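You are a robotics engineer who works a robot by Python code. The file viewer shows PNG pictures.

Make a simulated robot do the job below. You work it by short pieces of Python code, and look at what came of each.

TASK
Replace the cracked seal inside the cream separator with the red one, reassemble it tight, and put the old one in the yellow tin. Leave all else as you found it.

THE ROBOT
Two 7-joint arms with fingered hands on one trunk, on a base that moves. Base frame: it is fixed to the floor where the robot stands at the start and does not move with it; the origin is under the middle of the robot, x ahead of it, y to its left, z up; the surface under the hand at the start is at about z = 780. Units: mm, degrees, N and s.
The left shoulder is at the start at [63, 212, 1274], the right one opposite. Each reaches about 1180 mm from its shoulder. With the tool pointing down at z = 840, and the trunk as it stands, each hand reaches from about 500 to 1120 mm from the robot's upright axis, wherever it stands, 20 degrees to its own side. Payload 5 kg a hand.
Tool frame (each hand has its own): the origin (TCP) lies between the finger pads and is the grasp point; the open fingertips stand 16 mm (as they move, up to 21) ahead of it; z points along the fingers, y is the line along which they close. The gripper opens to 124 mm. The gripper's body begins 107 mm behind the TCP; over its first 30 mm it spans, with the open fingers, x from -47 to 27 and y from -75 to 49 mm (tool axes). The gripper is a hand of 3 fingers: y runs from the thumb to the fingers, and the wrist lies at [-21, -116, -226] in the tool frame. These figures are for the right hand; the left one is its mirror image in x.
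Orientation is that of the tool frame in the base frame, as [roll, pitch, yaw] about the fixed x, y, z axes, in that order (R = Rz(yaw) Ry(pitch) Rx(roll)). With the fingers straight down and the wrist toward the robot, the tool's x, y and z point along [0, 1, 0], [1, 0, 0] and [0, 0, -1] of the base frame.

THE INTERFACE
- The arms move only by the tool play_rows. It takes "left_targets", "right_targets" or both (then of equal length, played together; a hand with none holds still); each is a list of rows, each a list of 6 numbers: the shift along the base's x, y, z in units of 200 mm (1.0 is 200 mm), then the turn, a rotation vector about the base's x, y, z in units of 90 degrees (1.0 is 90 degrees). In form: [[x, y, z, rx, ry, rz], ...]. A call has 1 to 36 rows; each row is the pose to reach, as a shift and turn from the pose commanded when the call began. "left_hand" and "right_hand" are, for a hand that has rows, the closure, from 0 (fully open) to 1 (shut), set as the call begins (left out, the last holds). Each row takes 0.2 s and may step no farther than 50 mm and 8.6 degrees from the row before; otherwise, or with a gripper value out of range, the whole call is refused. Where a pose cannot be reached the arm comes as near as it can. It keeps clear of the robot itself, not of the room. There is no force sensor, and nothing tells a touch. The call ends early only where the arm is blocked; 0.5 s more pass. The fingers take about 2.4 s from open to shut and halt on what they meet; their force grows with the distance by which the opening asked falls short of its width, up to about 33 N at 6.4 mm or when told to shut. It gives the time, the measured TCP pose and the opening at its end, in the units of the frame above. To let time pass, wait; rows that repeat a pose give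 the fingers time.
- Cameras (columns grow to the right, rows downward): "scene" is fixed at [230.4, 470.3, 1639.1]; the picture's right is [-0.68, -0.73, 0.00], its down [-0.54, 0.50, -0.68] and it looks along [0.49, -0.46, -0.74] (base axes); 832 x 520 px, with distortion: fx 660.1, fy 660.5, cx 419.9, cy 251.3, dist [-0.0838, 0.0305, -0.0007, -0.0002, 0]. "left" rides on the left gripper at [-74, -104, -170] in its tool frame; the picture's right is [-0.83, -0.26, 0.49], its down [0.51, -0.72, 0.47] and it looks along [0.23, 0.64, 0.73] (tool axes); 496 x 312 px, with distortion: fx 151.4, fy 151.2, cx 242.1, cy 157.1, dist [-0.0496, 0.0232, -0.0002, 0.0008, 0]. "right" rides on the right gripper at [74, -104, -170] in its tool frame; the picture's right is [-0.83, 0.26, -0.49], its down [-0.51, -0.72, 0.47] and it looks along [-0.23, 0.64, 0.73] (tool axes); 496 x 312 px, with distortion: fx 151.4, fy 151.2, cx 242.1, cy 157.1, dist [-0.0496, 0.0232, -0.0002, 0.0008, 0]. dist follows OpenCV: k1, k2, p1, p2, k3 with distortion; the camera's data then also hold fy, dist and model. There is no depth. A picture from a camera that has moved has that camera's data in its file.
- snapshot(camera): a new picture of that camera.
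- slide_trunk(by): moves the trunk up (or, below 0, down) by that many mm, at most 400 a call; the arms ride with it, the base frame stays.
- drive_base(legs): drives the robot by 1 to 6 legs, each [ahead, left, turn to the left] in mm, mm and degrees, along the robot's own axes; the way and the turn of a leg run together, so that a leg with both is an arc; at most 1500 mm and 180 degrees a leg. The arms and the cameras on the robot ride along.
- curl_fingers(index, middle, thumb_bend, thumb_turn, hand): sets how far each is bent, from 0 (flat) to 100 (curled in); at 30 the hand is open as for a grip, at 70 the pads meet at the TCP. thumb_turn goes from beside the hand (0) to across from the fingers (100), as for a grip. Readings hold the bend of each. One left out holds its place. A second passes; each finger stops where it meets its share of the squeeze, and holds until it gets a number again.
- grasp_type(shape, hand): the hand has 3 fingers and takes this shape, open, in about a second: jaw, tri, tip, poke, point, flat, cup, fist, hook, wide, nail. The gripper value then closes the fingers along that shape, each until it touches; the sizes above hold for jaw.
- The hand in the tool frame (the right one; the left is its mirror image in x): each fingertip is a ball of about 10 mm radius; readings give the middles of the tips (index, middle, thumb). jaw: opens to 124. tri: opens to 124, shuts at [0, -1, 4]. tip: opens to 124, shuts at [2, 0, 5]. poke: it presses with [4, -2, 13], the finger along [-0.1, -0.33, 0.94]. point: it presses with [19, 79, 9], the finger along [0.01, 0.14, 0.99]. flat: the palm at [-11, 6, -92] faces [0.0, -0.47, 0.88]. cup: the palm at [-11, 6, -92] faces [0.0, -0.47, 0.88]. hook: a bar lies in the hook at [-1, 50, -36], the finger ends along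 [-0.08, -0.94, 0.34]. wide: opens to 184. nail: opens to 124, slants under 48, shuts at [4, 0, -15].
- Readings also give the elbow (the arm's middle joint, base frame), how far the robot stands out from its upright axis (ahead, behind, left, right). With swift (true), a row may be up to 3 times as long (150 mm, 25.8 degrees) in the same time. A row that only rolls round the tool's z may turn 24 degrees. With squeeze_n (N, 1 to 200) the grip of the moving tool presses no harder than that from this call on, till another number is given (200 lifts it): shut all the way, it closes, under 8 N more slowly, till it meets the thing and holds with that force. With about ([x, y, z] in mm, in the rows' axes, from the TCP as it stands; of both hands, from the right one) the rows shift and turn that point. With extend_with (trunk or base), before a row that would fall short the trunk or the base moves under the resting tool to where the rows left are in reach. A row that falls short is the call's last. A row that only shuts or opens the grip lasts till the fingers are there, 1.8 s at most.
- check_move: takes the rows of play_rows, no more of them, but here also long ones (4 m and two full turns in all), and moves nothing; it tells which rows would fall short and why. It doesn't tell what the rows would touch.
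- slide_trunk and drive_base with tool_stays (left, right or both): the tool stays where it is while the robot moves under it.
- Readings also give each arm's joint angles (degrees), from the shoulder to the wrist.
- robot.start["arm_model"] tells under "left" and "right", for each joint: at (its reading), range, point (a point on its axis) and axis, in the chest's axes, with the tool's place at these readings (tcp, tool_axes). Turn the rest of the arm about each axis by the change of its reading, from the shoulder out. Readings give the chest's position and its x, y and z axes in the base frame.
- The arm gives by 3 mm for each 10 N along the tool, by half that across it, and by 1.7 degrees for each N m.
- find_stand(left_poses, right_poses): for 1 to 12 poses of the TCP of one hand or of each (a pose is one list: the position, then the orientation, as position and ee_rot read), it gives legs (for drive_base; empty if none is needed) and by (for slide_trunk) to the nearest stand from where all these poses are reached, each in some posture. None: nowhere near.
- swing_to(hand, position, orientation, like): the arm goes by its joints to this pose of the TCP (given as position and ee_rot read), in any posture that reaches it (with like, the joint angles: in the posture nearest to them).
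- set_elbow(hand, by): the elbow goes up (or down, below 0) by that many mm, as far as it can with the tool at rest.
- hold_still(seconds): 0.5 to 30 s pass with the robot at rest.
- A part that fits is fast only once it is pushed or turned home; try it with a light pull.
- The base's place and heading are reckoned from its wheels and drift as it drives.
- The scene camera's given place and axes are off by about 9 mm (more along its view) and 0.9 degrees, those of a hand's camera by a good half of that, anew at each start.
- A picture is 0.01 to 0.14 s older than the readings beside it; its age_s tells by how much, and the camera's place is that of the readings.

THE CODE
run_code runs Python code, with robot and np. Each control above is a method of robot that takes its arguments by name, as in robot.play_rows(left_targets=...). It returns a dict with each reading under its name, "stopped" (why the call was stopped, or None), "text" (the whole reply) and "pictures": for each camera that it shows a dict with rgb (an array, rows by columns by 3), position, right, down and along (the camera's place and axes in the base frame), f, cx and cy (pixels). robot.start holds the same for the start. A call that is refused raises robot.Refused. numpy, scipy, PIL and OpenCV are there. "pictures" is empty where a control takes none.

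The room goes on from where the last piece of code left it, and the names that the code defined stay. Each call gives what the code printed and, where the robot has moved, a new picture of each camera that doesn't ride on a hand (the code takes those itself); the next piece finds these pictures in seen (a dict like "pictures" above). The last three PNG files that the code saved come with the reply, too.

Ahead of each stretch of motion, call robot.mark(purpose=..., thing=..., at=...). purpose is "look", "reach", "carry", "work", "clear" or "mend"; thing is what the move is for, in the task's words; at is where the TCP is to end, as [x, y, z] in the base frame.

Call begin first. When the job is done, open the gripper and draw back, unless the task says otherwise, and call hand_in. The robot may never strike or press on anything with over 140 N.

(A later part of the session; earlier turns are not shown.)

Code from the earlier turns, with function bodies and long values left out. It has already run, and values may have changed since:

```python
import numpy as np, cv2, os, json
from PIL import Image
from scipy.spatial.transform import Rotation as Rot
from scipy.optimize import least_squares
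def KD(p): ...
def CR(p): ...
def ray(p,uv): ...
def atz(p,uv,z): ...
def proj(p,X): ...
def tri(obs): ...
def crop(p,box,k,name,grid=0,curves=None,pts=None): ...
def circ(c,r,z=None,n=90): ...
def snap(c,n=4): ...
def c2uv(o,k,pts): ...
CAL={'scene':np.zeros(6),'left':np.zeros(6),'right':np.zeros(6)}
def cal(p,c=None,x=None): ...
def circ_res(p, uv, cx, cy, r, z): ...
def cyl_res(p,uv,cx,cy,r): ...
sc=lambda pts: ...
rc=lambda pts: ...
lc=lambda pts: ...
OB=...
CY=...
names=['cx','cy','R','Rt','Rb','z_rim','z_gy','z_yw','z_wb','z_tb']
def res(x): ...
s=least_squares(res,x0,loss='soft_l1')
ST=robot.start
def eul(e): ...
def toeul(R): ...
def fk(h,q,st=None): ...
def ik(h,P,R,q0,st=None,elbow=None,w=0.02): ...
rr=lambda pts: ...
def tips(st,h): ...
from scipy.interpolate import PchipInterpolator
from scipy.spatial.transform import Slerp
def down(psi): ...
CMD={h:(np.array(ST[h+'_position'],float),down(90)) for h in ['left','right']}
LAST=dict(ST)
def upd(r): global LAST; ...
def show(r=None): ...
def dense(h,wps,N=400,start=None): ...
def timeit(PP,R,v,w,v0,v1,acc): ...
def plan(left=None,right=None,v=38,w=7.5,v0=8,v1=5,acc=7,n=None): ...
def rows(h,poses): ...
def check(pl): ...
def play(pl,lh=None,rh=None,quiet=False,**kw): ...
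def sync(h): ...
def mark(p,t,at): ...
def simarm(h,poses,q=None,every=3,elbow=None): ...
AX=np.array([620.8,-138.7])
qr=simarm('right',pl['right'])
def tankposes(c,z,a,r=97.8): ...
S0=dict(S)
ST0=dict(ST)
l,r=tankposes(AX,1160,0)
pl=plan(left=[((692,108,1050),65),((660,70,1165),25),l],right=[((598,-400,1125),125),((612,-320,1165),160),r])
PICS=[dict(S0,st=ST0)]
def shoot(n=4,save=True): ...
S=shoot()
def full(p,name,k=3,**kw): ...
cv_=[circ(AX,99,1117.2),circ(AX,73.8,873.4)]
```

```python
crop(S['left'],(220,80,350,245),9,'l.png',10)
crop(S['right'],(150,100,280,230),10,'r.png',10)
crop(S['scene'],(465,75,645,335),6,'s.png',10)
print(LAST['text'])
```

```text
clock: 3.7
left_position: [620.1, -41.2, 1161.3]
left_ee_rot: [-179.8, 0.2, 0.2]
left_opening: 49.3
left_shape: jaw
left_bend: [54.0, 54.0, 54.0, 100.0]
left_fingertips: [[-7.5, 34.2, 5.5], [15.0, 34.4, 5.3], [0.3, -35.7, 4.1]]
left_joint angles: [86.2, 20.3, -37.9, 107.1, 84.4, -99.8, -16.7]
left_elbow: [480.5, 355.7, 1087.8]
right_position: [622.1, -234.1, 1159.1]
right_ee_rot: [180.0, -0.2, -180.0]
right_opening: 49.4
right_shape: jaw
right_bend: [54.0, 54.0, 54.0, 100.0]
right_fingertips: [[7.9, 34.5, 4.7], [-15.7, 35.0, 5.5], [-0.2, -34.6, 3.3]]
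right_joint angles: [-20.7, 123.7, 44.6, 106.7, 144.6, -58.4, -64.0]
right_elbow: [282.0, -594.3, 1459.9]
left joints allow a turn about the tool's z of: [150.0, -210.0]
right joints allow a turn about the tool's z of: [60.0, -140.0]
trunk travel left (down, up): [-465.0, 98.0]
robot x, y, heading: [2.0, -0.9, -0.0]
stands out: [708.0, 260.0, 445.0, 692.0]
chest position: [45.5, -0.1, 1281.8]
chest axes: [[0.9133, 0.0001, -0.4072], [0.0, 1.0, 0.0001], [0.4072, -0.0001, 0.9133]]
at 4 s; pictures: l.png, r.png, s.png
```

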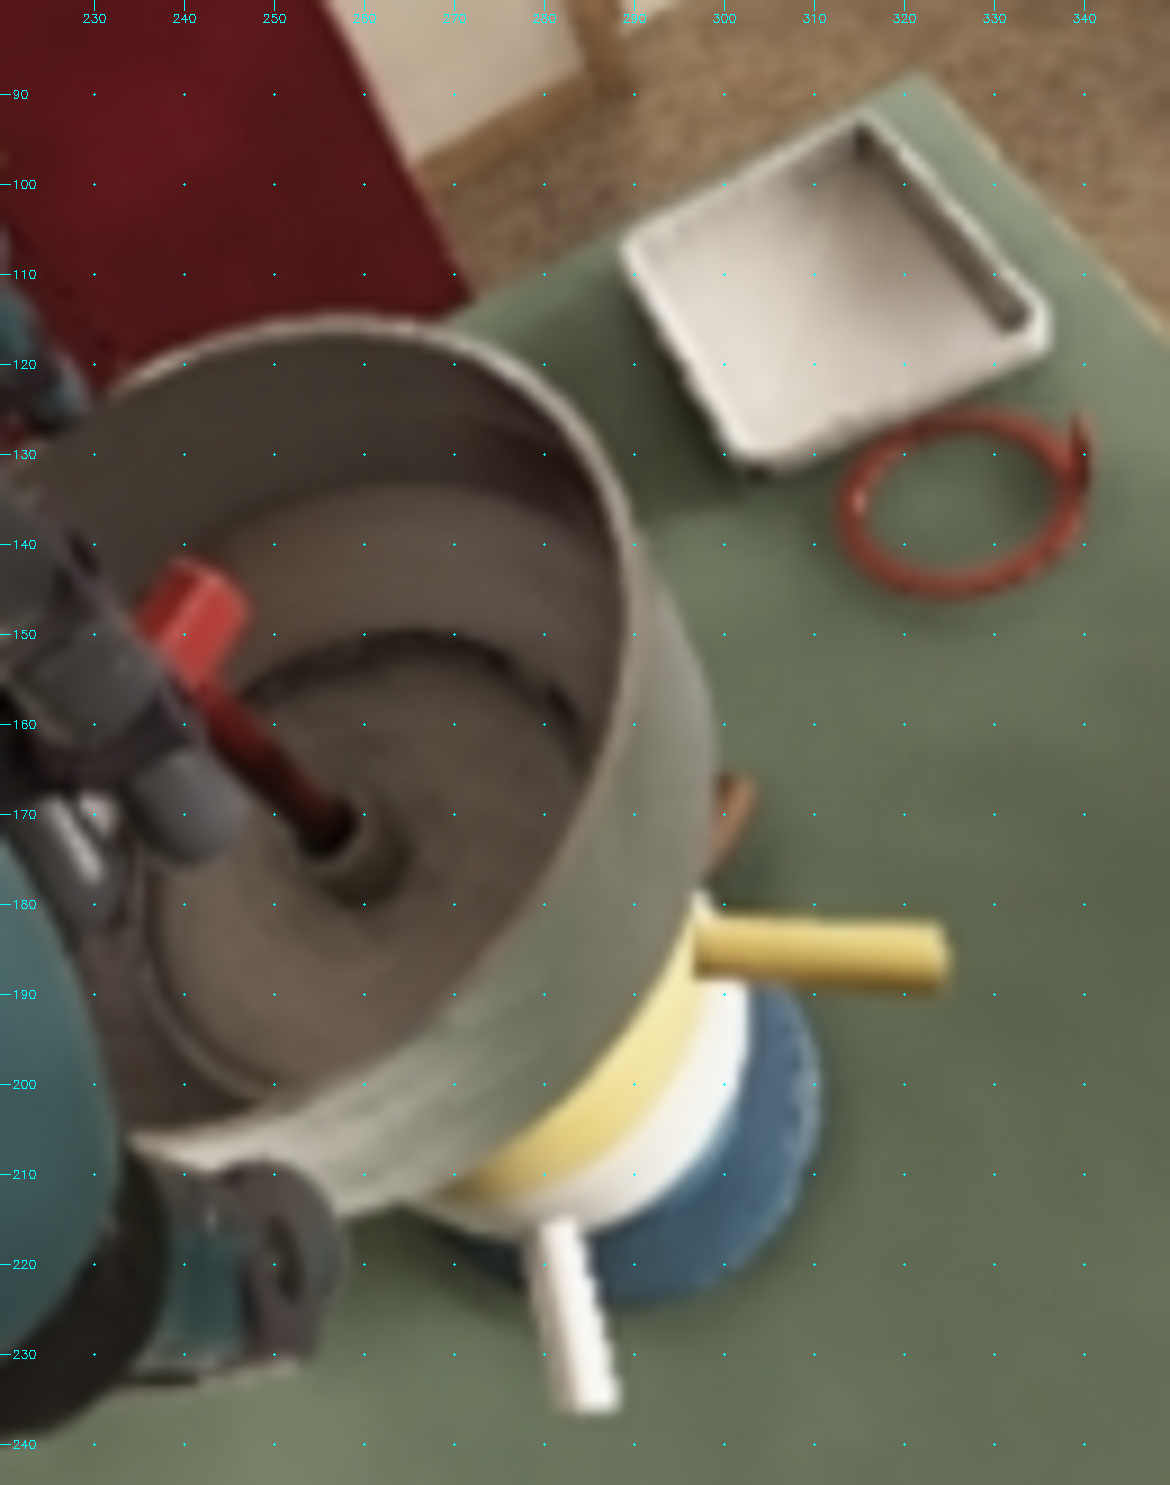

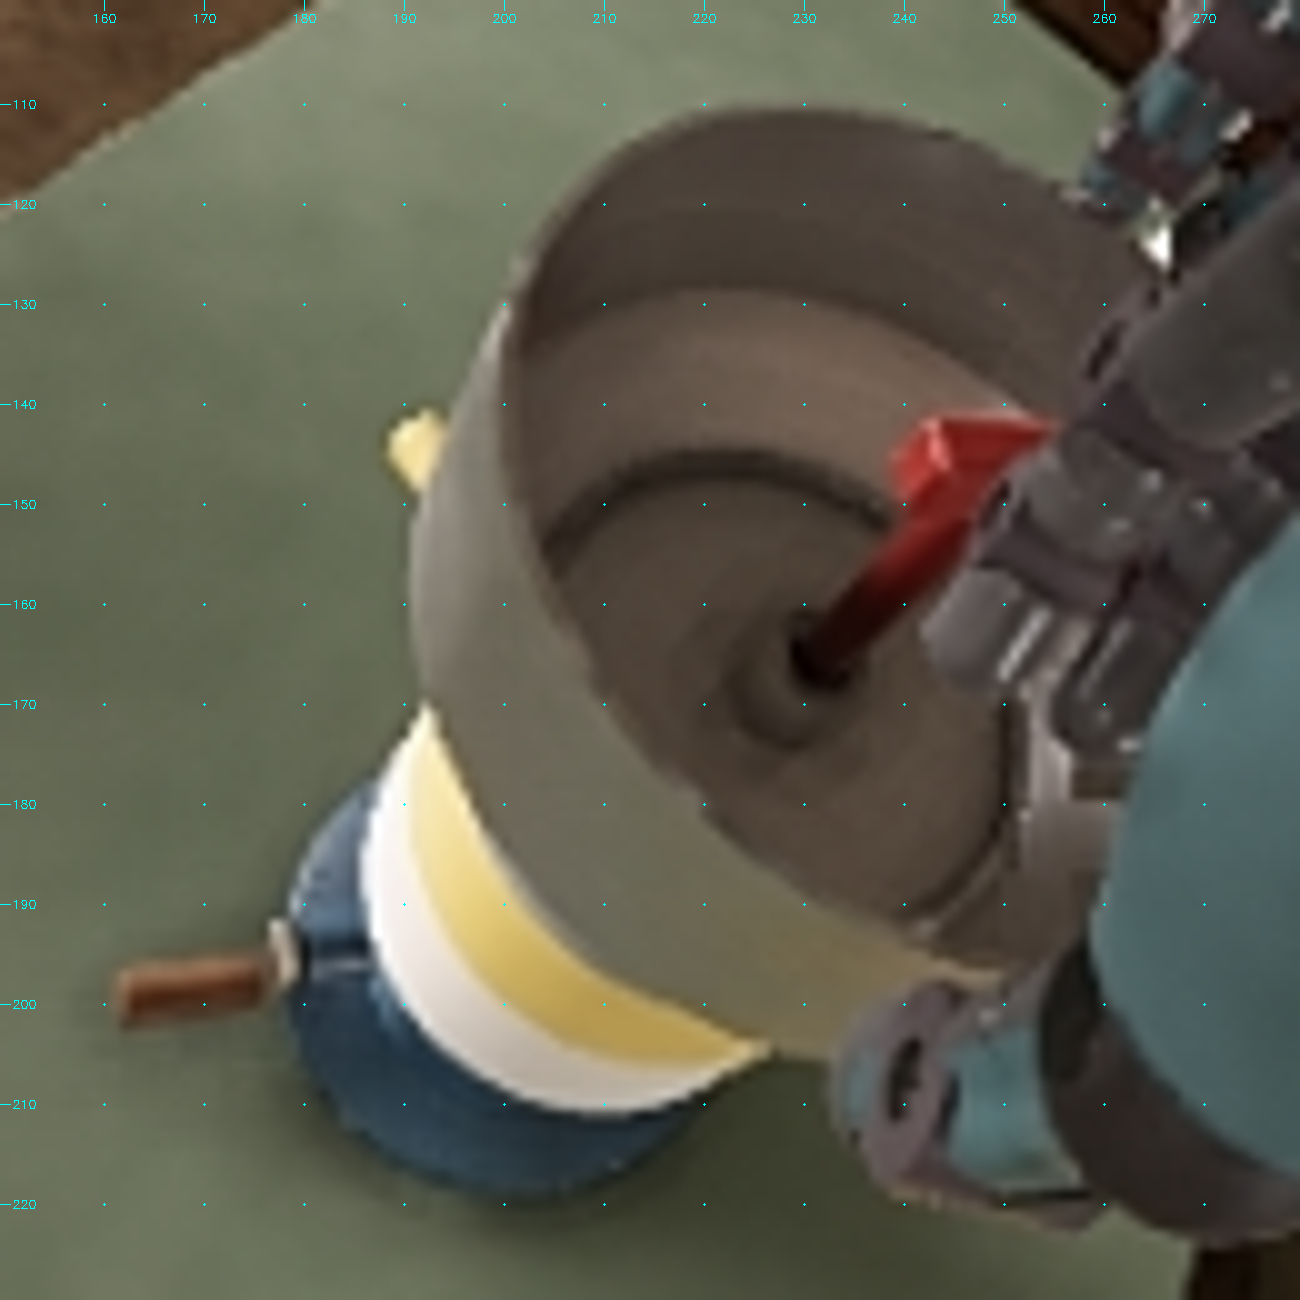

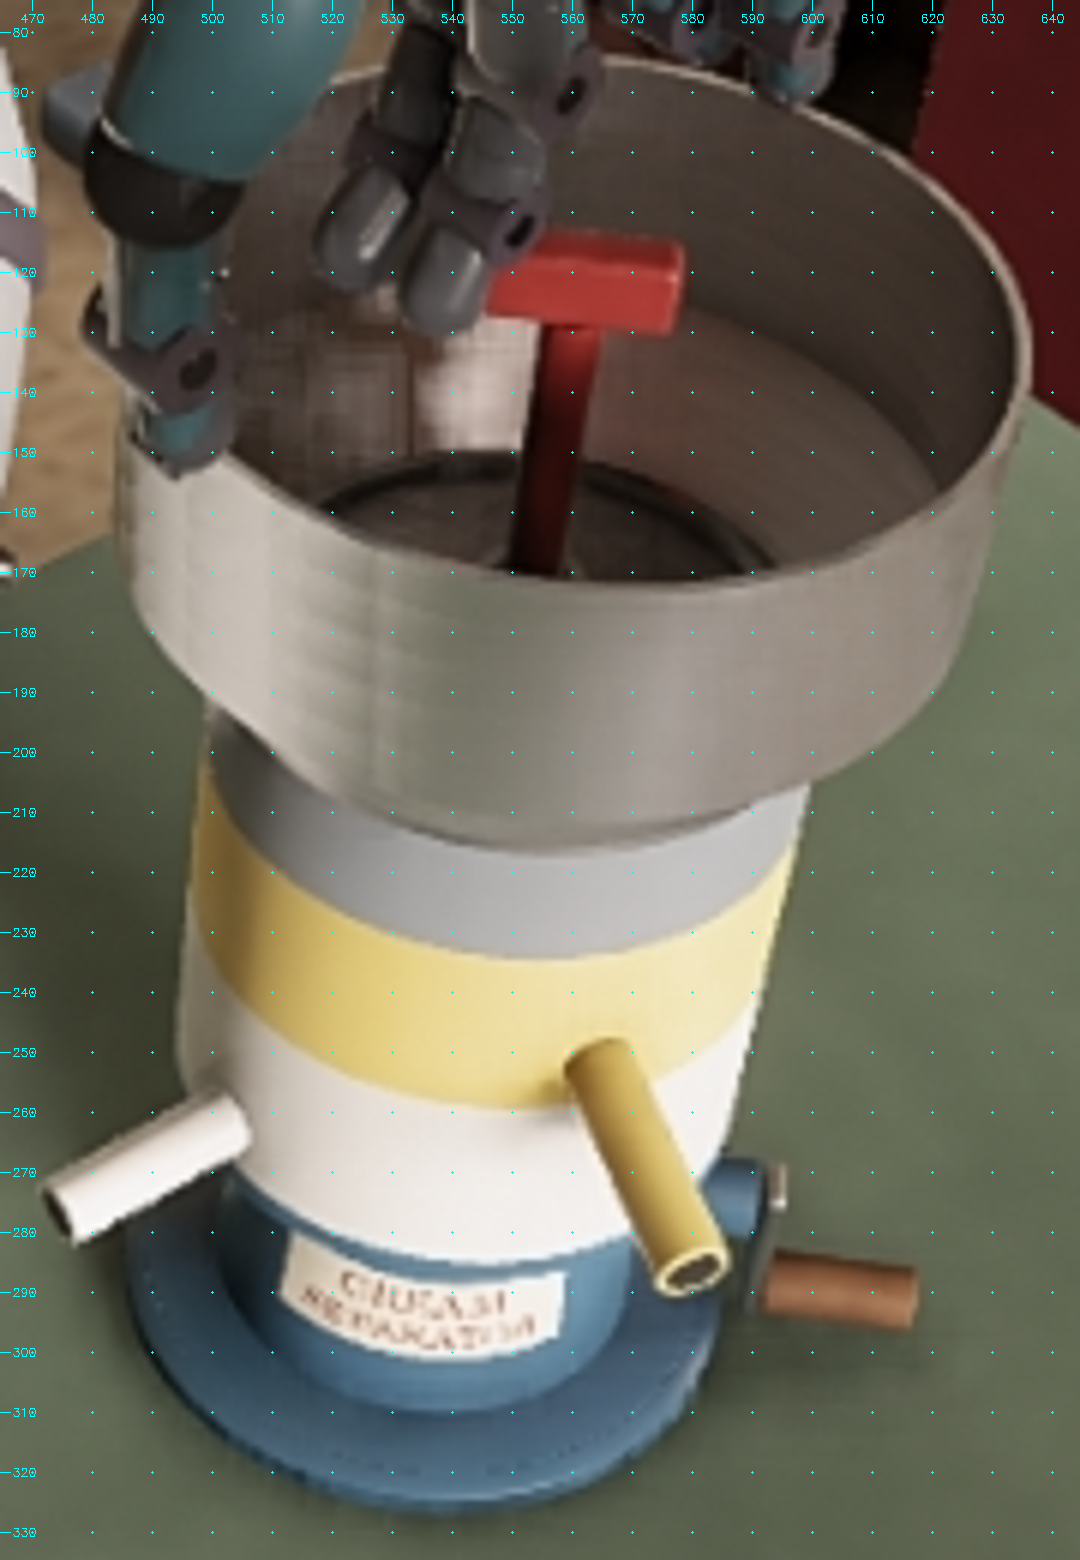

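```python
from scipy.ndimage import map_coordinates
PAR={}; PRI={}; OBS=[]
def par(n,v,sd=None,mu=None):
    PAR.setdefault(n,float(v))
    if sd: PRI[n]=(float(v if mu is None else mu),sd)
for c,sds in (('scene',[5,5,8,.6,.6,.6]),('left',[3,3,4.5,.33,.33,.33]),('right',[3,3,4.5,.33,.33,.33])):
    for k in range(6): par(f'{c}{k}',CAL[c][k],sds[k],0)
for n,a in zip(names,s.x): par(n,a)
par('zt',780,3)
def addpic(i,c):
    if c!='scene':
        for k in range(6): par(f'p{i}{c}{k}',0,0.7 if k<3 else 0.13,0)
def camof(i,c,V=None):
    V=V or PAR; p=PICS[i][c]
    if c=='scene' and i!=0: p=dict(p)
    q=cal(p,c,np.array([V[f'{c}{k}'] for k in range(6)]))
    if f'p{i}{c}0' in V:
        x=np.array([V[f'p{i}{c}{k}'] for k in range(6)]); T=np.array(PICS[i]['st'][c+'_position'])
        R=Rot.from_rotvec(np.radians(x[3:])).as_matrix()
        q['position']=T+R@(q['position']-T)+x[:3]
        for a in ('right','down','along'): q[a]=R@q[a]
    return q
def val(V,a):
    if isinstance(a,str): return V[a]
    if isinstance(a,tuple): return sum(val(V,b) for b in a)
    return a
def ob(i,c,kind,args,uv,sd=0.4):
    addpic(i,c); OBS.append((i,c,kind,args,np.array(uv,float).reshape(-1,2),sd))
def line_res(p,uv,th,d,z):
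    n=np.array([np.cos(th),np.sin(th)]); P=atz(p,uv,z).reshape(-1,3)
    Q=P.copy(); Q[:,:2]-=((P[:,:2]@n)-d)[:,None]*n
    a=proj(p,Q); b=proj(p,Q+np.r_[-n[1],n[0],0]); t=(b-a); t/=np.linalg.norm(t,axis=1)[:,None]; e=uv-a
    return e[:,0]*t[:,1]-e[:,1]*t[:,0]
def ob_res(o,V,cache=None):
    i,c,kind,args,uv,sd=o
    if cache is not None:
        if (i,c) not in cache: cache[(i,c)]=camof(i,c,V)
        p=cache[(i,c)]
    else: p=camof(i,c,V)
    a=[val(V,b) for b in args]
    if kind=='circ': return circ_res(p,uv,*a)
    if kind=='cyl': return cyl_res(p,uv,*a)
    if kind=='pt': return (proj(p,a)-uv).ravel()
    if kind=='line': return line_res(p,uv,np.radians(a[0]),a[1],a[2])
def deps(o):
    i,c,kind,args,uv,sd=o; out=set(f'{c}{k}' for k in range(6))
    if c!='scene': out|=set(f'p{i}{c}{k}' for k in range(6))
    def w(a):
        if isinstance(a,str): out.add(a)
        elif isinstance(a,tuple): [w(b) for b in a]
    [w(a) for a in args]; return out
def solve(free=None,it=6,verbose=True,rep=None):
    N=[n for n in PAR if free is None or n in free]; ix={n:k for k,n in enumerate(N)}
    for _ in range(it):
        A=np.eye(len(N))*1e-6; b=np.zeros(len(N))
        for n,(mu,sd) in PRI.items():
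            if n in ix: A[ix[n],ix[n]]+=1/sd**2; b[ix[n]]+=(mu-PAR[n])/sd**2
        cache={}; pc={}
        for o in OBS:
            D=[n for n in deps(o) if n in ix]
            if not D: continue
            r=ob_res(o,PAR,cache); J=[]
            for n in D:
                V=dict(PAR); V[n]+=1e-3
                iscam=n.startswith(o[1]) or n.startswith(f'p{o[0]}{o[1]}')
                J.append((ob_res(o,V,pc.setdefault(n,{}) if iscam else cache)-r)/1e-3)
            J=np.array(J).T/o[5]; r=r/o[5]; w=1/(1+(r/2)**2); k=[ix[n] for n in D]
            A[np.ix_(k,k)]+=J.T@(J*w[:,None]); b[k]-=J.T@(r*w)
        dx=np.linalg.solve(A,b)
        for n,d in zip(N,dx): PAR[n]+=d
        if np.abs(dx).max()<0.01: break
    SD=dict(zip(N,np.sqrt(np.diag(np.linalg.inv(A)))))
    for c in CAL: CAL[c]=np.array([PAR[f'{c}{k}'] for k in range(6)])
    if verbose:
        print(', '.join(f'{n}={PAR[n]:.1f}±{SD[n]:.1f}' for n in N if (rep is None or n in rep) and not (n[0]=='p' and n[1].isdigit()) and not n.startswith(('scene','left','right'))))
        print({c:CAL[c].round(2).tolist() for c in CAL})
    return SD
def report(th=0.7,frm=0):
    for k,o in enumerate(OBS):
        r=ob_res(o,PAR)
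        if k>=frm and np.abs(r).max()>th: print(k,o[0],o[1],o[2],[a if isinstance(a,(str,tuple)) else round(a) for a in o[3]],r.round(1))
def pt(n,X):
    for k in range(3): par(n+'xyz'[k],X[k])
    return [n+a for a in 'xyz']
par('tx',0,1.0);par('ty',0,1.0)
TC=[('cx','tx'),('cy','ty')]
CIR={'rim':TC+['Rt','z_rim'],'tb':TC+['Rt','z_tb'],'base':['cx','cy','Rb',('zt',1)],'gy':['cx','cy','R','z_gy'],'yw':['cx','cy','R','z_yw'],'wb':['cx','cy','R','z_wb'],'rimi':TC+[('Rt',-2.2),'z_rim']}
for c,n,uv in OB:
    if c=='scene' and n in('base','rim','tb'): continue
    ob(0,c,'circ',CIR[n],uv,0.5)
for c,n,uv in CY: ob(0,c,'cyl',(TC if n=='Rt' else ['cx','cy'])+[n],uv,0.5)
s6=lambda q:c2uv((465,75),6,q); l9=lambda q:c2uv((220,80),9,q); r10=lambda q:c2uv((150,100),10,q)
ob(0,'scene','circ',CIR['rim'],sc([(128,300),(470,115),(885,365),(200,185),(700,161),(820,250)]))
ob(1,'scene','circ',CIR['rimi'],s6([(640,581),(400,545),(850,552),(280,497),(1015,350)]))
ob(1,'scene','circ',CIR['tb'],s6([(160,648),(880,740),(940,680)]),0.6)
ob(1,'scene','circ',CIR['base'],s6([(128,1290),(180,1410),(300,1488),(450,1513),(620,1468),(700,1370)]),0.6)
ob(1,'scene','circ',CIR['gy'],s6([(240,845),(380,935),(540,959),(700,925)]))
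ob(1,'scene','circ',CIR['yw'],s6([(240,1000),(380,1085),(520,1108)]))
ob(1,'scene','circ',CIR['wb'],s6([(300,1218),(470,1264),(590,1248)]))
ob(1,'left','circ',CIR['rim'],l9([(200,340),(340,313),(480,345),(580,420),(630,510)]))
ob(1,'left','circ',CIR['rimi'],l9([(622,620),(590,770),(520,900),(400,1040),(280,1110),(160,1135)]),0.5)
ob(1,'left','circ',CIR['wb'],l9([(748,1020),(725,1120),(650,1205),(470,1228)]))
ob(1,'left','circ',CIR['yw'],l9([(698,1020),(650,1115),(560,1185)]))
ob(1,'left','circ',CIR['base'],l9([(805,1020),(822,1110),(785,1230),(680,1298)]),0.5)
ob(1,'left','circ',CIR['tb'],l9([(718,740),(695,910),(620,1050),(500,1150),(380,1205)]),0.5)
ob(1,'right','circ',CIR['rim'],r10([(560,210),(660,128),(800,106),(950,133),(1050,182)]))
ob(1,'right','circ',CIR['rimi'],r10([(522,420),(560,590),(680,780),(820,895),(960,962)]),0.6)
ob(1,'right','circ',CIR['wb'],r10([(362,870),(400,1000),(500,1085),(610,1112),(700,1092)]))
ob(1,'right','circ',CIR['yw'],r10([(408,830),(460,960),(560,1040),(660,1067)]))
ob(1,'right','circ',CIR['base'],r10([(320,835),(288,940),(320,1085),(420,1172),(540,1197),(650,1160)]),0.5)
ob(1,'right','circ',CIR['tb'],r10([(411,570),(440,730),(520,885),(640,998),(760,1045)]),0.5)
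a=pt('crank',(512,-217,797))
ob(0,'scene','pt',a,sc([(787,1157)]),.7);ob(0,'right','pt',a,rc([(476,1225)]),.7);ob(1,'right','pt',a,r10([(120,998)]),.7)
a=pt('wsp',(654,-20,875))
ob(1,'scene','pt',a,s6([(60,1215)]),.7);ob(0,'left','pt',a,lc([(100,1005)]),.7);ob(1,'left','pt',a,l9([(585,1412)]),.7)
a=pt('ysp',(500,-80,930))
ob(1,'scene','pt',a,s6([(692,1270)]),.5);ob(1,'left','pt',a,l9([(946,958)]),.6);ob(1,'right','pt',a,r10([(405,428)]),1.0)
# fingertips seen in the scene picture
s4=lambda q:c2uv((400,0),4,q)
tl=tips(PICS[1]['st'],'left');tr=tips(PICS[1]['st'],'right')
ob(1,'scene','pt',list(tl[0]),s6([(441,297)]),1.2);ob(1,'scene','pt',list(tl[1]),s6([(355,252)]),1.2);ob(1,'scene','pt',list(tr[2]),s4([(885,250)]),1.2)
solve(); report()
```

```text
cx=618.8±0.8, cy=-135.2±0.6, R=74.0±0.3, Rt=99.9±0.3, Rb=83.8±0.4, z_rim=1120.6±1.1, z_gy=986.3±1.2, z_yw=935.1±1.3, z_wb=876.0±1.5, z_tb=1055.1±1.2, zt=781.8±1.7, tx=0.3±0.4, ty=-0.2±0.3, crankx=509.3±1.1, cranky=-213.8±1.1, crankz=800.2±2.3, wspx=650.5±1.2, wspy=-14.9±1.3, wspz=881.3±3.2, yspx=501.0±1.1, yspy=-67.6±1.4, yspz=942.8±2.2
{'scene': [-0.16, 5.33, -20.5, -0.17, 0.88, -1.06], 'left': [-1.52, -3.85, 5.45, -0.02, -0.11, 0.05], 'right': [-3.31, 2.86, -4.71, 0.61, 0.36, -0.06]}
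0 0 scene circ ['cx', 'cy', 'R', 'z_gy'] [ 1.1  0.4  0.4 -0.7 -0.9]
1 0 scene circ ['cx', 'cy', 'R', 'z_yw'] [-0.2 -1.2 -0.1  0.7]
2 0 scene circ ['cx', 'cy', 'R', 'z_wb'] [ 1.4  0.1 -0.6]
6 0 right circ ['cx', 'cy', 'Rb', ('zt', 1)] [-0.5  0.6 -0.   0.5 -0.1 -1. ]
8 0 right circ [('cx', 'tx'), ('cy', 'ty'), 'Rt', 'z_rim'] [ 0.9 -0.6 -0.2]
11 0 left circ ['cx', 'cy', 'R', 'z_wb'] [-0.   1.  -0.9  0.1]
12 0 left circ ['cx', 'cy', 'Rb', ('zt', 1)] [-0.3  0.5 -0.2 -0.6  0.7]
16 0 scene cyl [('cx', 'tx'), ('cy', 'ty'), 'Rt'] [-0.7  0.4]
18 0 scene circ [('cx', 'tx'), ('cy', 'ty'), 'Rt', 'z_rim'] [ 0.   0.1 -0.  -0.2 -0.2  1.6]
19 1 scene circ [('cx', 'tx'), ('cy', 'ty'), ('Rt', -2.2), 'z_rim'] [ 0.7  0.4 -0.6 -0.6  1.1]
21 1 scene circ ['cx', 'cy', 'Rb', ('zt', 1)] [ 0.5 -0.9 -0.5  0.1 -0.   0.8]
22 1 scene circ ['cx', 'cy', 'R', 'z_gy'] [-1.1 -0.4  0.4  0.3]
26 1 left circ [('cx', 'tx'), ('cy', 'ty'), ('Rt', -2.2), 'z_rim'] [ 0.6  0.7  0.6 -0.8 -0.8  0.3]
32 1 right circ [('cx', 'tx'), ('cy', 'ty'), ('Rt', -2.2), 'z_rim'] [ 0.8  0.5 -0.1 -0.1 -0.5]
35 1 right circ ['cx', 'cy', 'Rb', ('zt', 1)] [-0.1  0.7  0.5  0.4 -0.4 -1.1]
45 1 right pt ['yspx', 'yspy', 'yspz'] [1.3 0.5]
at 4 s; pictures: none, as the robot has not moved
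```

```python
NS={'left':1,'right':1}; ERR={'left':[],'right':[]}
def learn(*hs,nmax=6):
    for h in hs:
        e=np.array(LAST[h+'_position'])-CMD[h][0]; ERR[h].append(e); NS[h]=min(NS[h]+1,nmax)
        CMD[h]=(CMD[h][0]+e/NS[h],CMD[h][1])
learn('left','right')
AX=np.array([PAR['cx'],PAR['cy']]); TAX=AX+[PAR['tx'],PAR['ty']]
RG=98.8
l,r=tankposes(TAX,1095,0,RG)
l1,r1=tankposes(TAX,1135,0,RG)
mark('reach','tank of the cream separator',r[0])
play(plan(left=[l1,l],right=[r1,r],v=20))
learn('left','right')
S=shoot()
def hold(hs,n=1): return {h:[CMD[h]]*n for h in hs}
def duo(S,name,boxl=(170,90,330,250),boxr=(160,90,320,250),k=5,**kw):
    crop(camof(len(PICS)-1,'left') if S is PICS[-1] else cal(S['left']),boxl,k,'_a.png',**kw); crop(cal(S['right']),boxr,k,'_b.png',**kw)
    a,b=Image.open('_a.png'),Image.open('_b.png'); im=Image.new('RGB',(a.width+b.width,max(a.height,b.height))); im.paste(a,(0,0)); im.paste(b,(a.width,0)); im.save(name); os.remove('_a.png'); os.remove('_b.png')
duo(S,'d.png',grid=20,curves=[circ(TAX,PAR['Rt'],PAR['z_rim'])])
crop(cal(S['scene']),(440,40,680,340),4,'s.png',20)
```

```text
t 5.2 stopped None trunk [-465.0, 98.0]
  left [618.5, -35.3, 1093.7] [-179.9, 0.2, 0.2] cmd [ 619.   -36.6 1095. ] open 49.3 jaw elbow [454.4, 371.4, 1046.4] 
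     q [80.2, 22.5, -39.5, 108.9, 81.1, -96.2, -20.2] tips [[-7.5, 34.2, 5.5], [15.0, 34.4, 5.3], [0.3, -35.7, 4.1]]
  right [619.4, -235.1, 1096.5] [180.0, -0.2, -180.0] cmd [ 619.  -234.2 1095. ] open 49.4 jaw elbow [295.0, -602.3, 1435.6] 
     q [-25.4, 122.8, 43.1, 108.6, 141.8, -53.2, -66.0] tips [[7.9, 34.5, 4.7], [-15.7, 35.0, 5.5], [-0.2, -34.6, 3.3]]
pics # 2
at 5 s; pictures: scene, d.png, s.png
```

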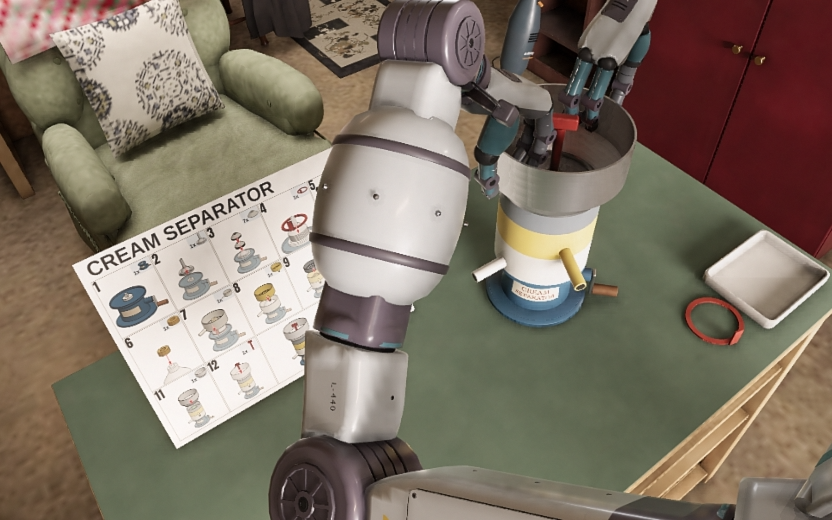

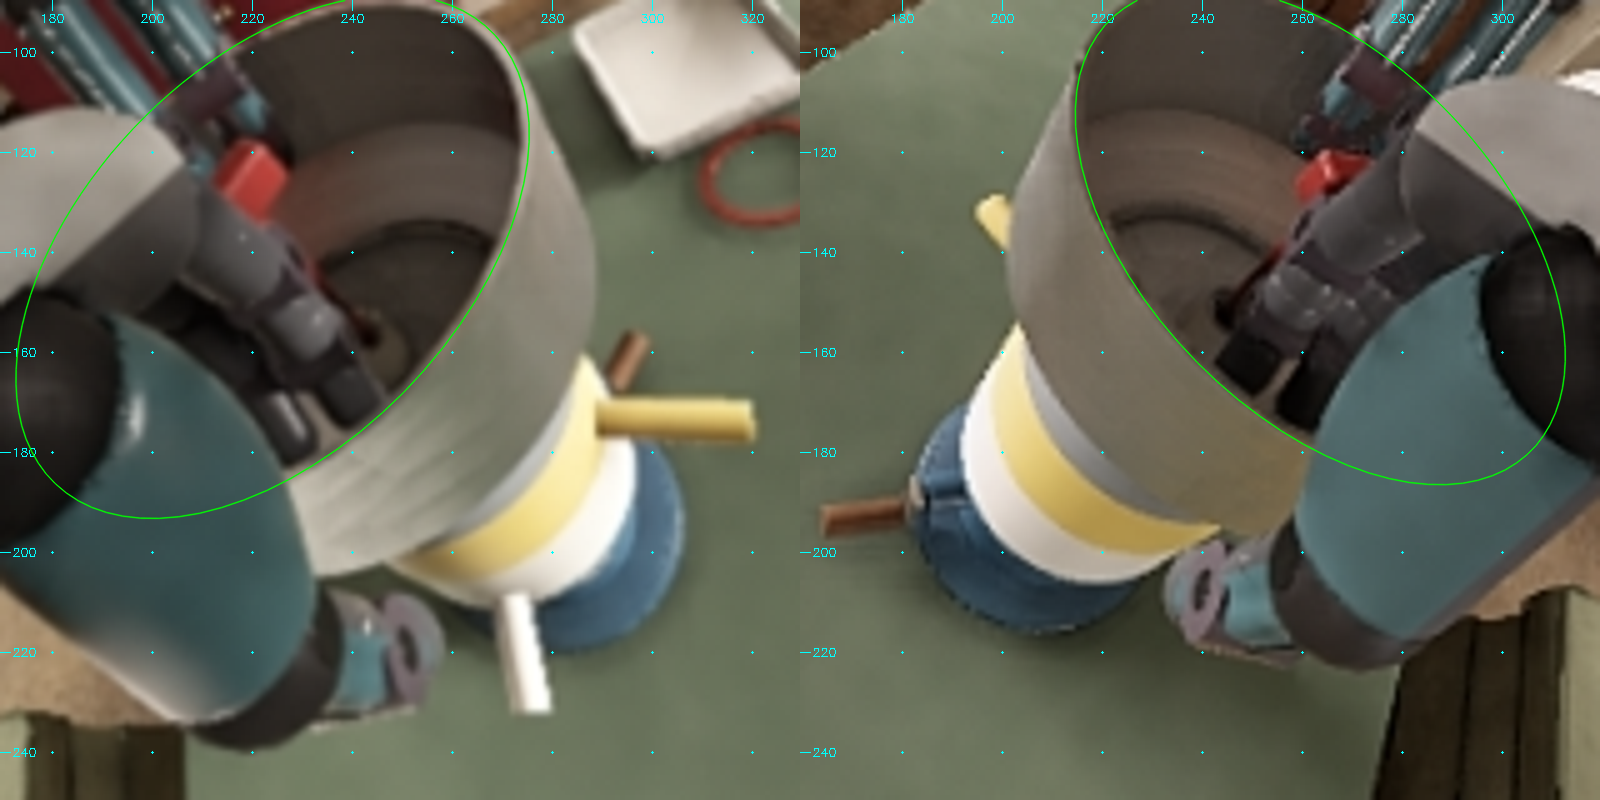

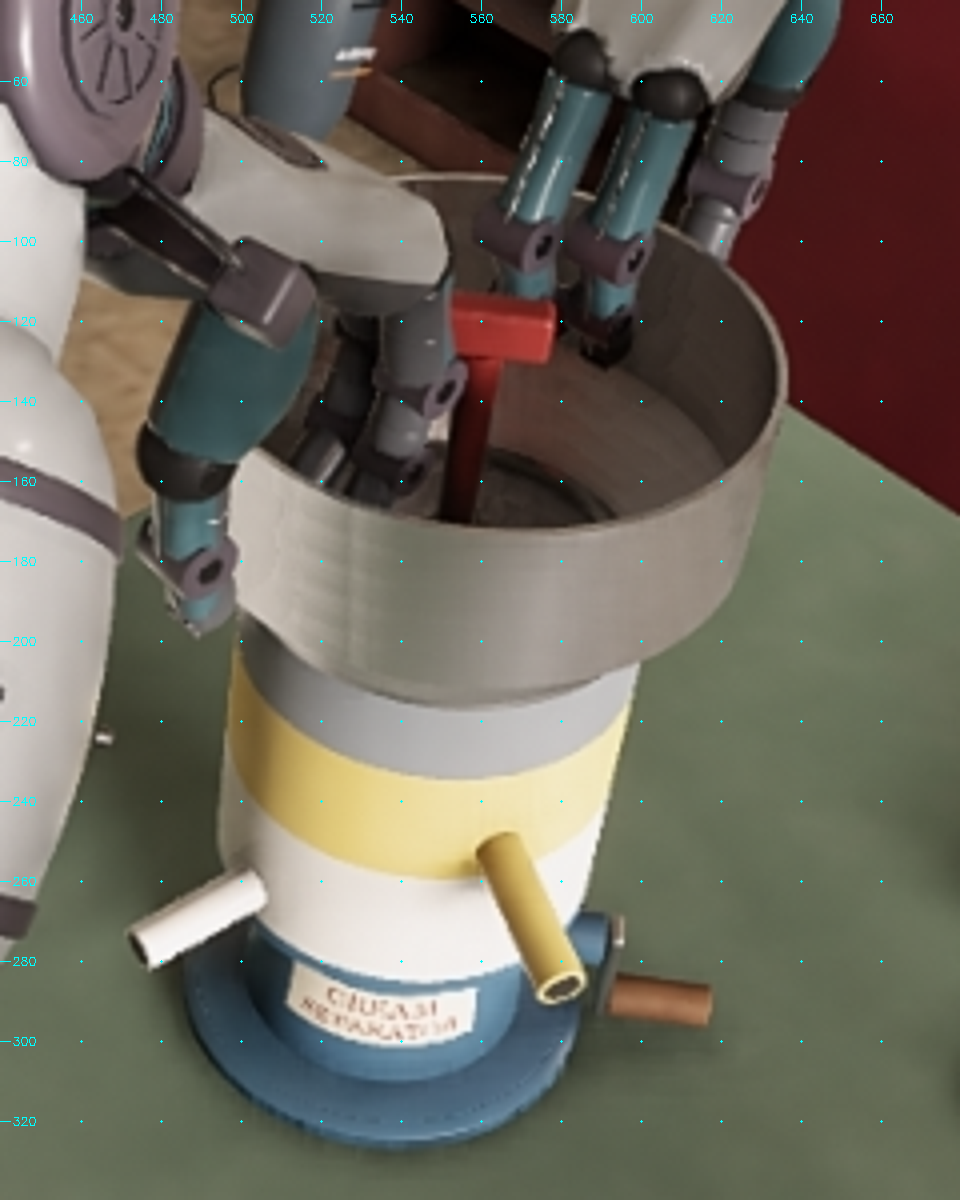

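```python
B=['left','right']
mark('reach','tank of the cream separator',CMD['right'][0])
play(hold(B),lh=1,rh=1,squeeze_n=15)
Sg=shoot(); TANK_GRIP={h:(CMD[h][0].copy(),CMD[h][1].copy()) for h in B}
def rel(h,d): return (CMD[h][0]+np.array(d,float),CMD[h][1])
if max(LAST['left_opening'],LAST['right_opening'])<8:
    mark('carry','tank of the cream separator',CMD['right'][0]+[0,0,55])
    play(plan(left=[rel('left',(0,0,55))],right=[rel('right',(0,0,55))],v=16,v0=3,acc=4))
    S=shoot()
    duo(S,'d.png',grid=20,curves=[circ(TAX,PAR['Rt'],PAR['z_rim']+55)])
    crop(cal(S['scene']),(440,10,680,340),4,'s.png',20)
```

```text
t 7.7 stopped None trunk [-465.0, 98.0]
  left [619.7, -34.9, 1093.4] [-179.9, 0.2, 0.3] cmd [ 618.9  -36.2 1094.6] open 2.5 jaw elbow [451.2, 375.9, 1045.2] 
     q [80.2, 22.5, -39.5, 108.8, 81.1, -96.2, -20.3] tips [[-9.2, 11.2, 5.0], [14.4, 12.8, 4.7], [-0.5, -7.8, 3.5]]
  right [619.2, -235.3, 1096.6] [180.0, -0.2, -180.0] cmd [ 619.2 -234.5 1095.5] open 2.0 jaw elbow [295.0, -602.3, 1435.6] 
     q [-25.4, 122.8, 43.1, 108.6, 141.8, -53.2, -66.0] tips [[9.3, 11.7, 5.5], [-14.4, 13.8, 4.7], [0.1, -10.0, 4.1]]
pics # 3
t 9.2 stopped None trunk [-465.0, 98.0]
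  left [619.1, -37.7, 1147.8] [-179.9, 0.2, 0.2] cmd [ 618.9  -36.2 1149.6] open 2.4 jaw elbow [474.8, 364.5, 1077.3] 
     q [85.1, 21.0, -38.1, 107.8, 84.0, -99.1, -17.3] tips [[-8.2, 10.4, 5.0], [16.6, 12.3, 3.8], [-0.5, -7.8, 3.5]]
  right [619.1, -236.0, 1149.7] [179.9, -0.1, -180.0] cmd [ 619.2 -234.5 1150.5] open 3.0 jaw elbow [283.7, -598.1, 1456.1] 
     q [-20.6, 123.2, 43.8, 107.6, 144.2, -57.5, -64.3] tips [[7.9, 9.3, 4.4], [-15.3, 12.0, 3.9], [-0.1, -9.2, 3.5]]
pics # 4
at 9 s; pictures: scene, d.png, s.png
```

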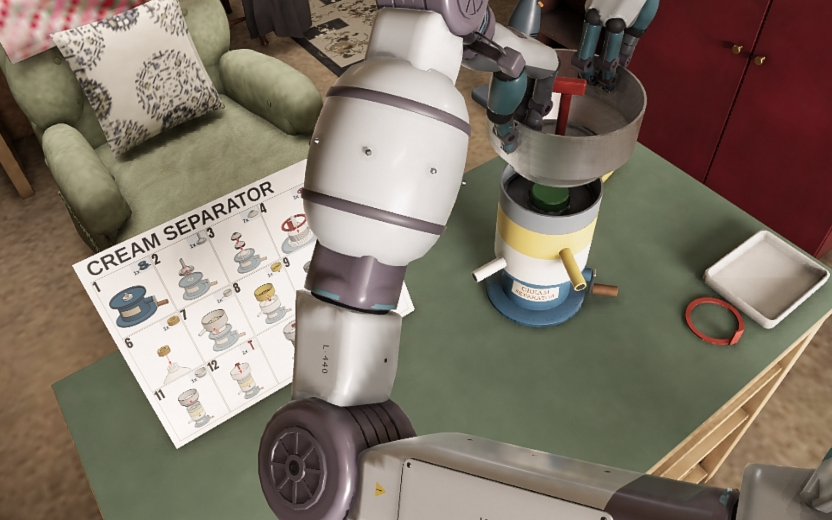

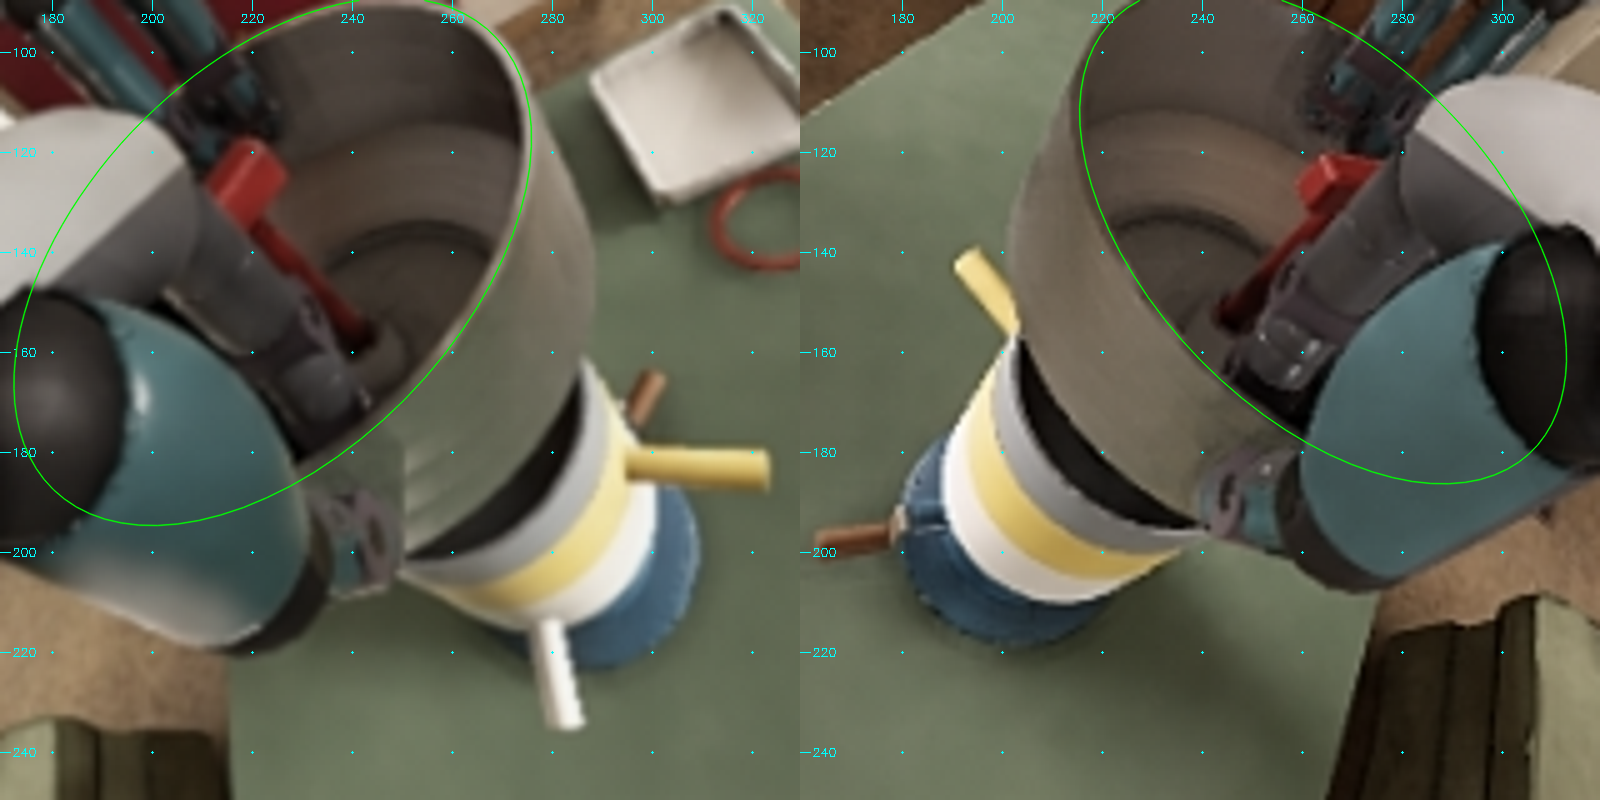

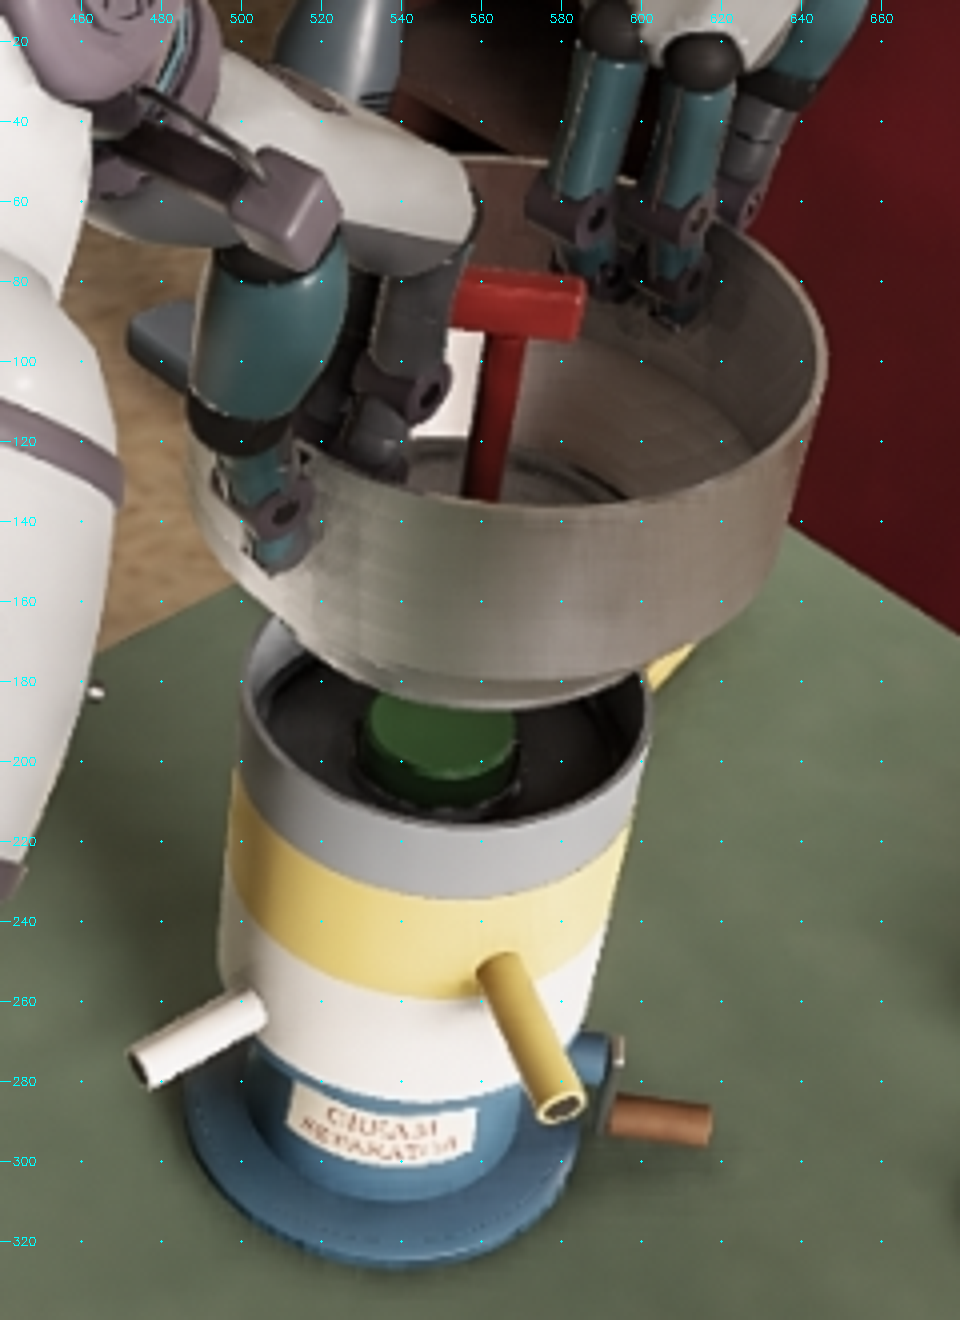

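```python
def fitcirc(obs,x0,fix={}):
    nm=['cx','cy','r','z']; fr=[k for k in range(4) if nm[k] not in fix]
    def f(x):
        a=np.array(x0,float); a[fr]=x
        for k in fix: a[nm.index(k)]=fix[k]
        return np.concatenate([circ_res(p,np.array(uv,float).reshape(-1,2),*a) for p,uv in obs])
    s_=least_squares(f,np.array(x0,float)[fr],loss='soft_l1',f_scale=0.6)
    sd=np.sqrt(np.diag(np.linalg.inv(s_.jac.T@s_.jac)))*0.4
    print({nm[k]:(round(v,1),round(e,1)) for k,v,e in zip(fr,s_.x,sd)},'res',s_.fun.round(1))
    a=np.array(x0,float); a[fr]=s_.x
    for k in fix: a[nm.index(k)]=fix[k]
    return a
fx=dict(cx=TAX[0],cy=TAX[1])
print('cone bottom'); fitcirc([(camof(1,'left'),l9([(250,675),(330,643),(420,630),(520,660),(575,720)])),(camof(1,'right'),r10([(560,520),(640,463),(720,449),(820,470),(880,508),(1025,780),(980,890)])),(camof(1,'scene'),s6([(340,495),(420,458),(500,449),(620,465),(750,535)]))],[0,0,65,1020],fx)
print('floor'); fitcirc([(camof(1,'left'),l9([(260,705),(340,672),(420,662),(510,682),(560,735),(160,930),(200,1030),(270,1090)])),(camof(1,'right'),r10([(570,555),(650,495),(720,482),(820,498),(880,535),(1000,770),(960,880)])),(camof(1,'scene'),s6([(350,515),(420,487),(500,479),(620,497),(730,555)]))],[0,0,65,1010],fx)
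s4=lambda q:c2uv((440,10),4,q)
print('grey top'); fitcirc([(camof(4,'scene'),s4([(242,690),(275,762),(360,812),(470,829),(590,795),(645,740),(652,700),(258,635)]))],[619,-135,74,1020],dict(r=74))
print('float top'); fitcirc([(camof(4,'scene'),s4([(370,720),(390,760),(450,779),(500,760),(515,730)]))],[619,-135,25,1010],dict(cx=AX[0],cy=AX[1]))
print('plug top',tri([(camof(1,'scene'),s6([(683,245)])[0]),(camof(1,'right'),r10([(935,420)])[0])]))
```

```text
cone bottom
{'r': (np.float64(69.1), np.float64(0.7)), 'z': (np.float64(1023.4), np.float64(0.8))} res [-1.1 -0.2 -0.1 -0.   0.5 -0.6 -0.5 -0.3 -0.   0.6  0.3  0.4  2.5  0.6
  0.  -0.5 -0.4]
floor
{'r': (np.float64(63.5), np.float64(0.5)), 'z': (np.float64(1018.1), np.float64(0.7))} res [-0.6  0.4  0.6 -0.1  0.4  0.   0.1 -0.8 -0.1  0.1  0.1 -0.2  0.1  0.1
 -0.   1.1  0.2 -0.  -0.5 -1. ]
grey top
{'cx': (np.float64(625.0), np.float64(2.0)), 'cy': (np.float64(-143.7), np.float64(3.2)), 'z': (np.float64(1010.4), np.float64(3.7))} res [-0.1 -1.  -0.3  0.4  1.4  0.  -0.7  0.7]
float top
{'r': (np.float64(26.4), np.float64(0.5)), 'z': (np.float64(1000.4), np.float64(0.8))} res [ 0.5  0.  -0.3  0.3 -0.5]
plug top (array([ 598.3921922 , -145.44602533, 1139.07228205]), [array([0.9, 0.8]), array([0.9, 0.1])])
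at 9 s; pictures: none, as the robot has not moved
```

```python
fitcirc([(camof(4,'scene'),s4([(242,690),(275,762),(360,812),(470,829),(590,795),(645,740),(652,700),(258,635)]))],[619,-135,74,1020],dict(r=74,cx=AX[0],cy=AX[1]))
def both_from(wps,**kw):
    # wps: offsets from the present commanded pose, same rows for both hands
    pl=plan(right=[rel('right',d) for d in wps],**kw)
    pl['left']=[(CMD['left'][0]+P-CMD['right'][0],CMD['left'][1]) for P,R in pl['right']]
    return pl
TSPOT=np.array([435.,190.]); d=TSPOT-TAX
z0=CMD['right'][0][2]
pl=both_from([np.r_[d*0.54,1142-z0],np.r_[d*0.92,1055-z0],np.r_[d,950-z0],np.r_[d,880-z0]],v=32,v0=4,v1=4,acc=5)
check(pl); simarm('left',pl['left'],every=4); simarm('right',pl['right'],every=4)
```

```text
{'z': (np.float64(1020.0), np.float64(0.7))} res [ 0.2 -0.9 -0.2  0.6  2.   1.2  0.6  1.2]
23 rows: right hand would fall short: row 22, 23 (row 22: joint 1, 2 at its end (1 is at the shoulder); short by 6.0 mm and 0.0 degrees; another posture of the arm reaches the last pose; with extend_with the robot looks for a place from which the rows are in reach)
left [ 616.  -31. 1150.] [180.   0.   0.] q [ 85.  22. -38. 108.  85. -99. -18.] err 0.0 elb [ 471.  368. 1077.] wr [ 637.   85. 1375.]
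left [ 581.   31. 1148.] [180.   0.   0.] q [  81.   28.  -33.  116.   89. -101.  -17.] err 0.0 elb [ 441.  421. 1065.] wr [ 602.  147. 1374.]
left [ 521.  137. 1141.] [180.   0.   0.] q [  73.   41.  -23.  125.   98. -102.  -19.] err 0.0 elb [ 365.  512. 1053.] wr [ 542.  253. 1367.]
left [ 466.  234. 1091.] [180.   0.   0.] q [ 54.  53.  -8. 131. 103. -99. -30.] err 0.0 elb [ 240.  589. 1037.] wr [ 488.  350. 1317.]
left [437. 285. 986.] [180.   0.   0.] q [ 29.  54.   5. 132.  97. -96. -45.] err 0.0 elb [ 123.  602. 1002.] wr [ 458.  401. 1211.]
left [435. 289. 896.] [180.   0.   0.] q [ 20.  51.   3. 129.  89. -91. -54.] err 0.0 elb [ 79. 585. 973.] wr [ 456.  405. 1122.]
left [435. 289. 879.] [180.   0.   0.] q [ 19.  51.   3. 128.  87. -91. -55.] err 0.0 elb [ 73. 581. 969.] wr [ 456.  405. 1105.]
right [ 616. -229. 1150.] [180.   0. 180.] q [-21. 124.  44. 108. 144. -57. -64.] err 0.0 elb [ 282. -597. 1458.] wr [ 637. -345. 1376.]
right [ 581. -167. 1149.] [180.   0. 180.] q [-19. 127.  44. 115. 143. -50. -57.] err 0.0 elb [ 291. -581. 1479.] wr [ 602. -283. 1375.]
right [ 521.  -61. 1142.] [180.   0. 180.] q [-17. 136.  45. 125. 143. -37. -46.] err 0.0 elb [ 322. -527. 1527.] wr [ 542. -177. 1368.]
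right [ 466.   36. 1092.] [180.   0. 180.] q [-25. 146.  51. 131. 124. -24. -21.] err 0.0 elb [ 388. -457. 1528.] wr [ 488.  -80. 1318.]
right [437.  87. 987.] [180.   0. 180.] q [-55. 146.  69. 132.  80. -37.  11.] err 0.0 elb [ 473. -452. 1341.] wr [ 459.  -29. 1212.]
right [435.  91. 897.] [180.   0. 180.] q [-65. 146.  67. 130.  68. -35.  13.] err 7.4 elb [ 478. -453. 1265.] wr [ 457.  -34. 1123.]
right [435.  91. 880.] [180.   0. 180.] q [-65. 146.  65. 129.  65. -33.  14.] err 12.4 elb [ 478. -453. 1264.] wr [ 457.  -40. 1107.]
at 9 s; pictures: scene
```

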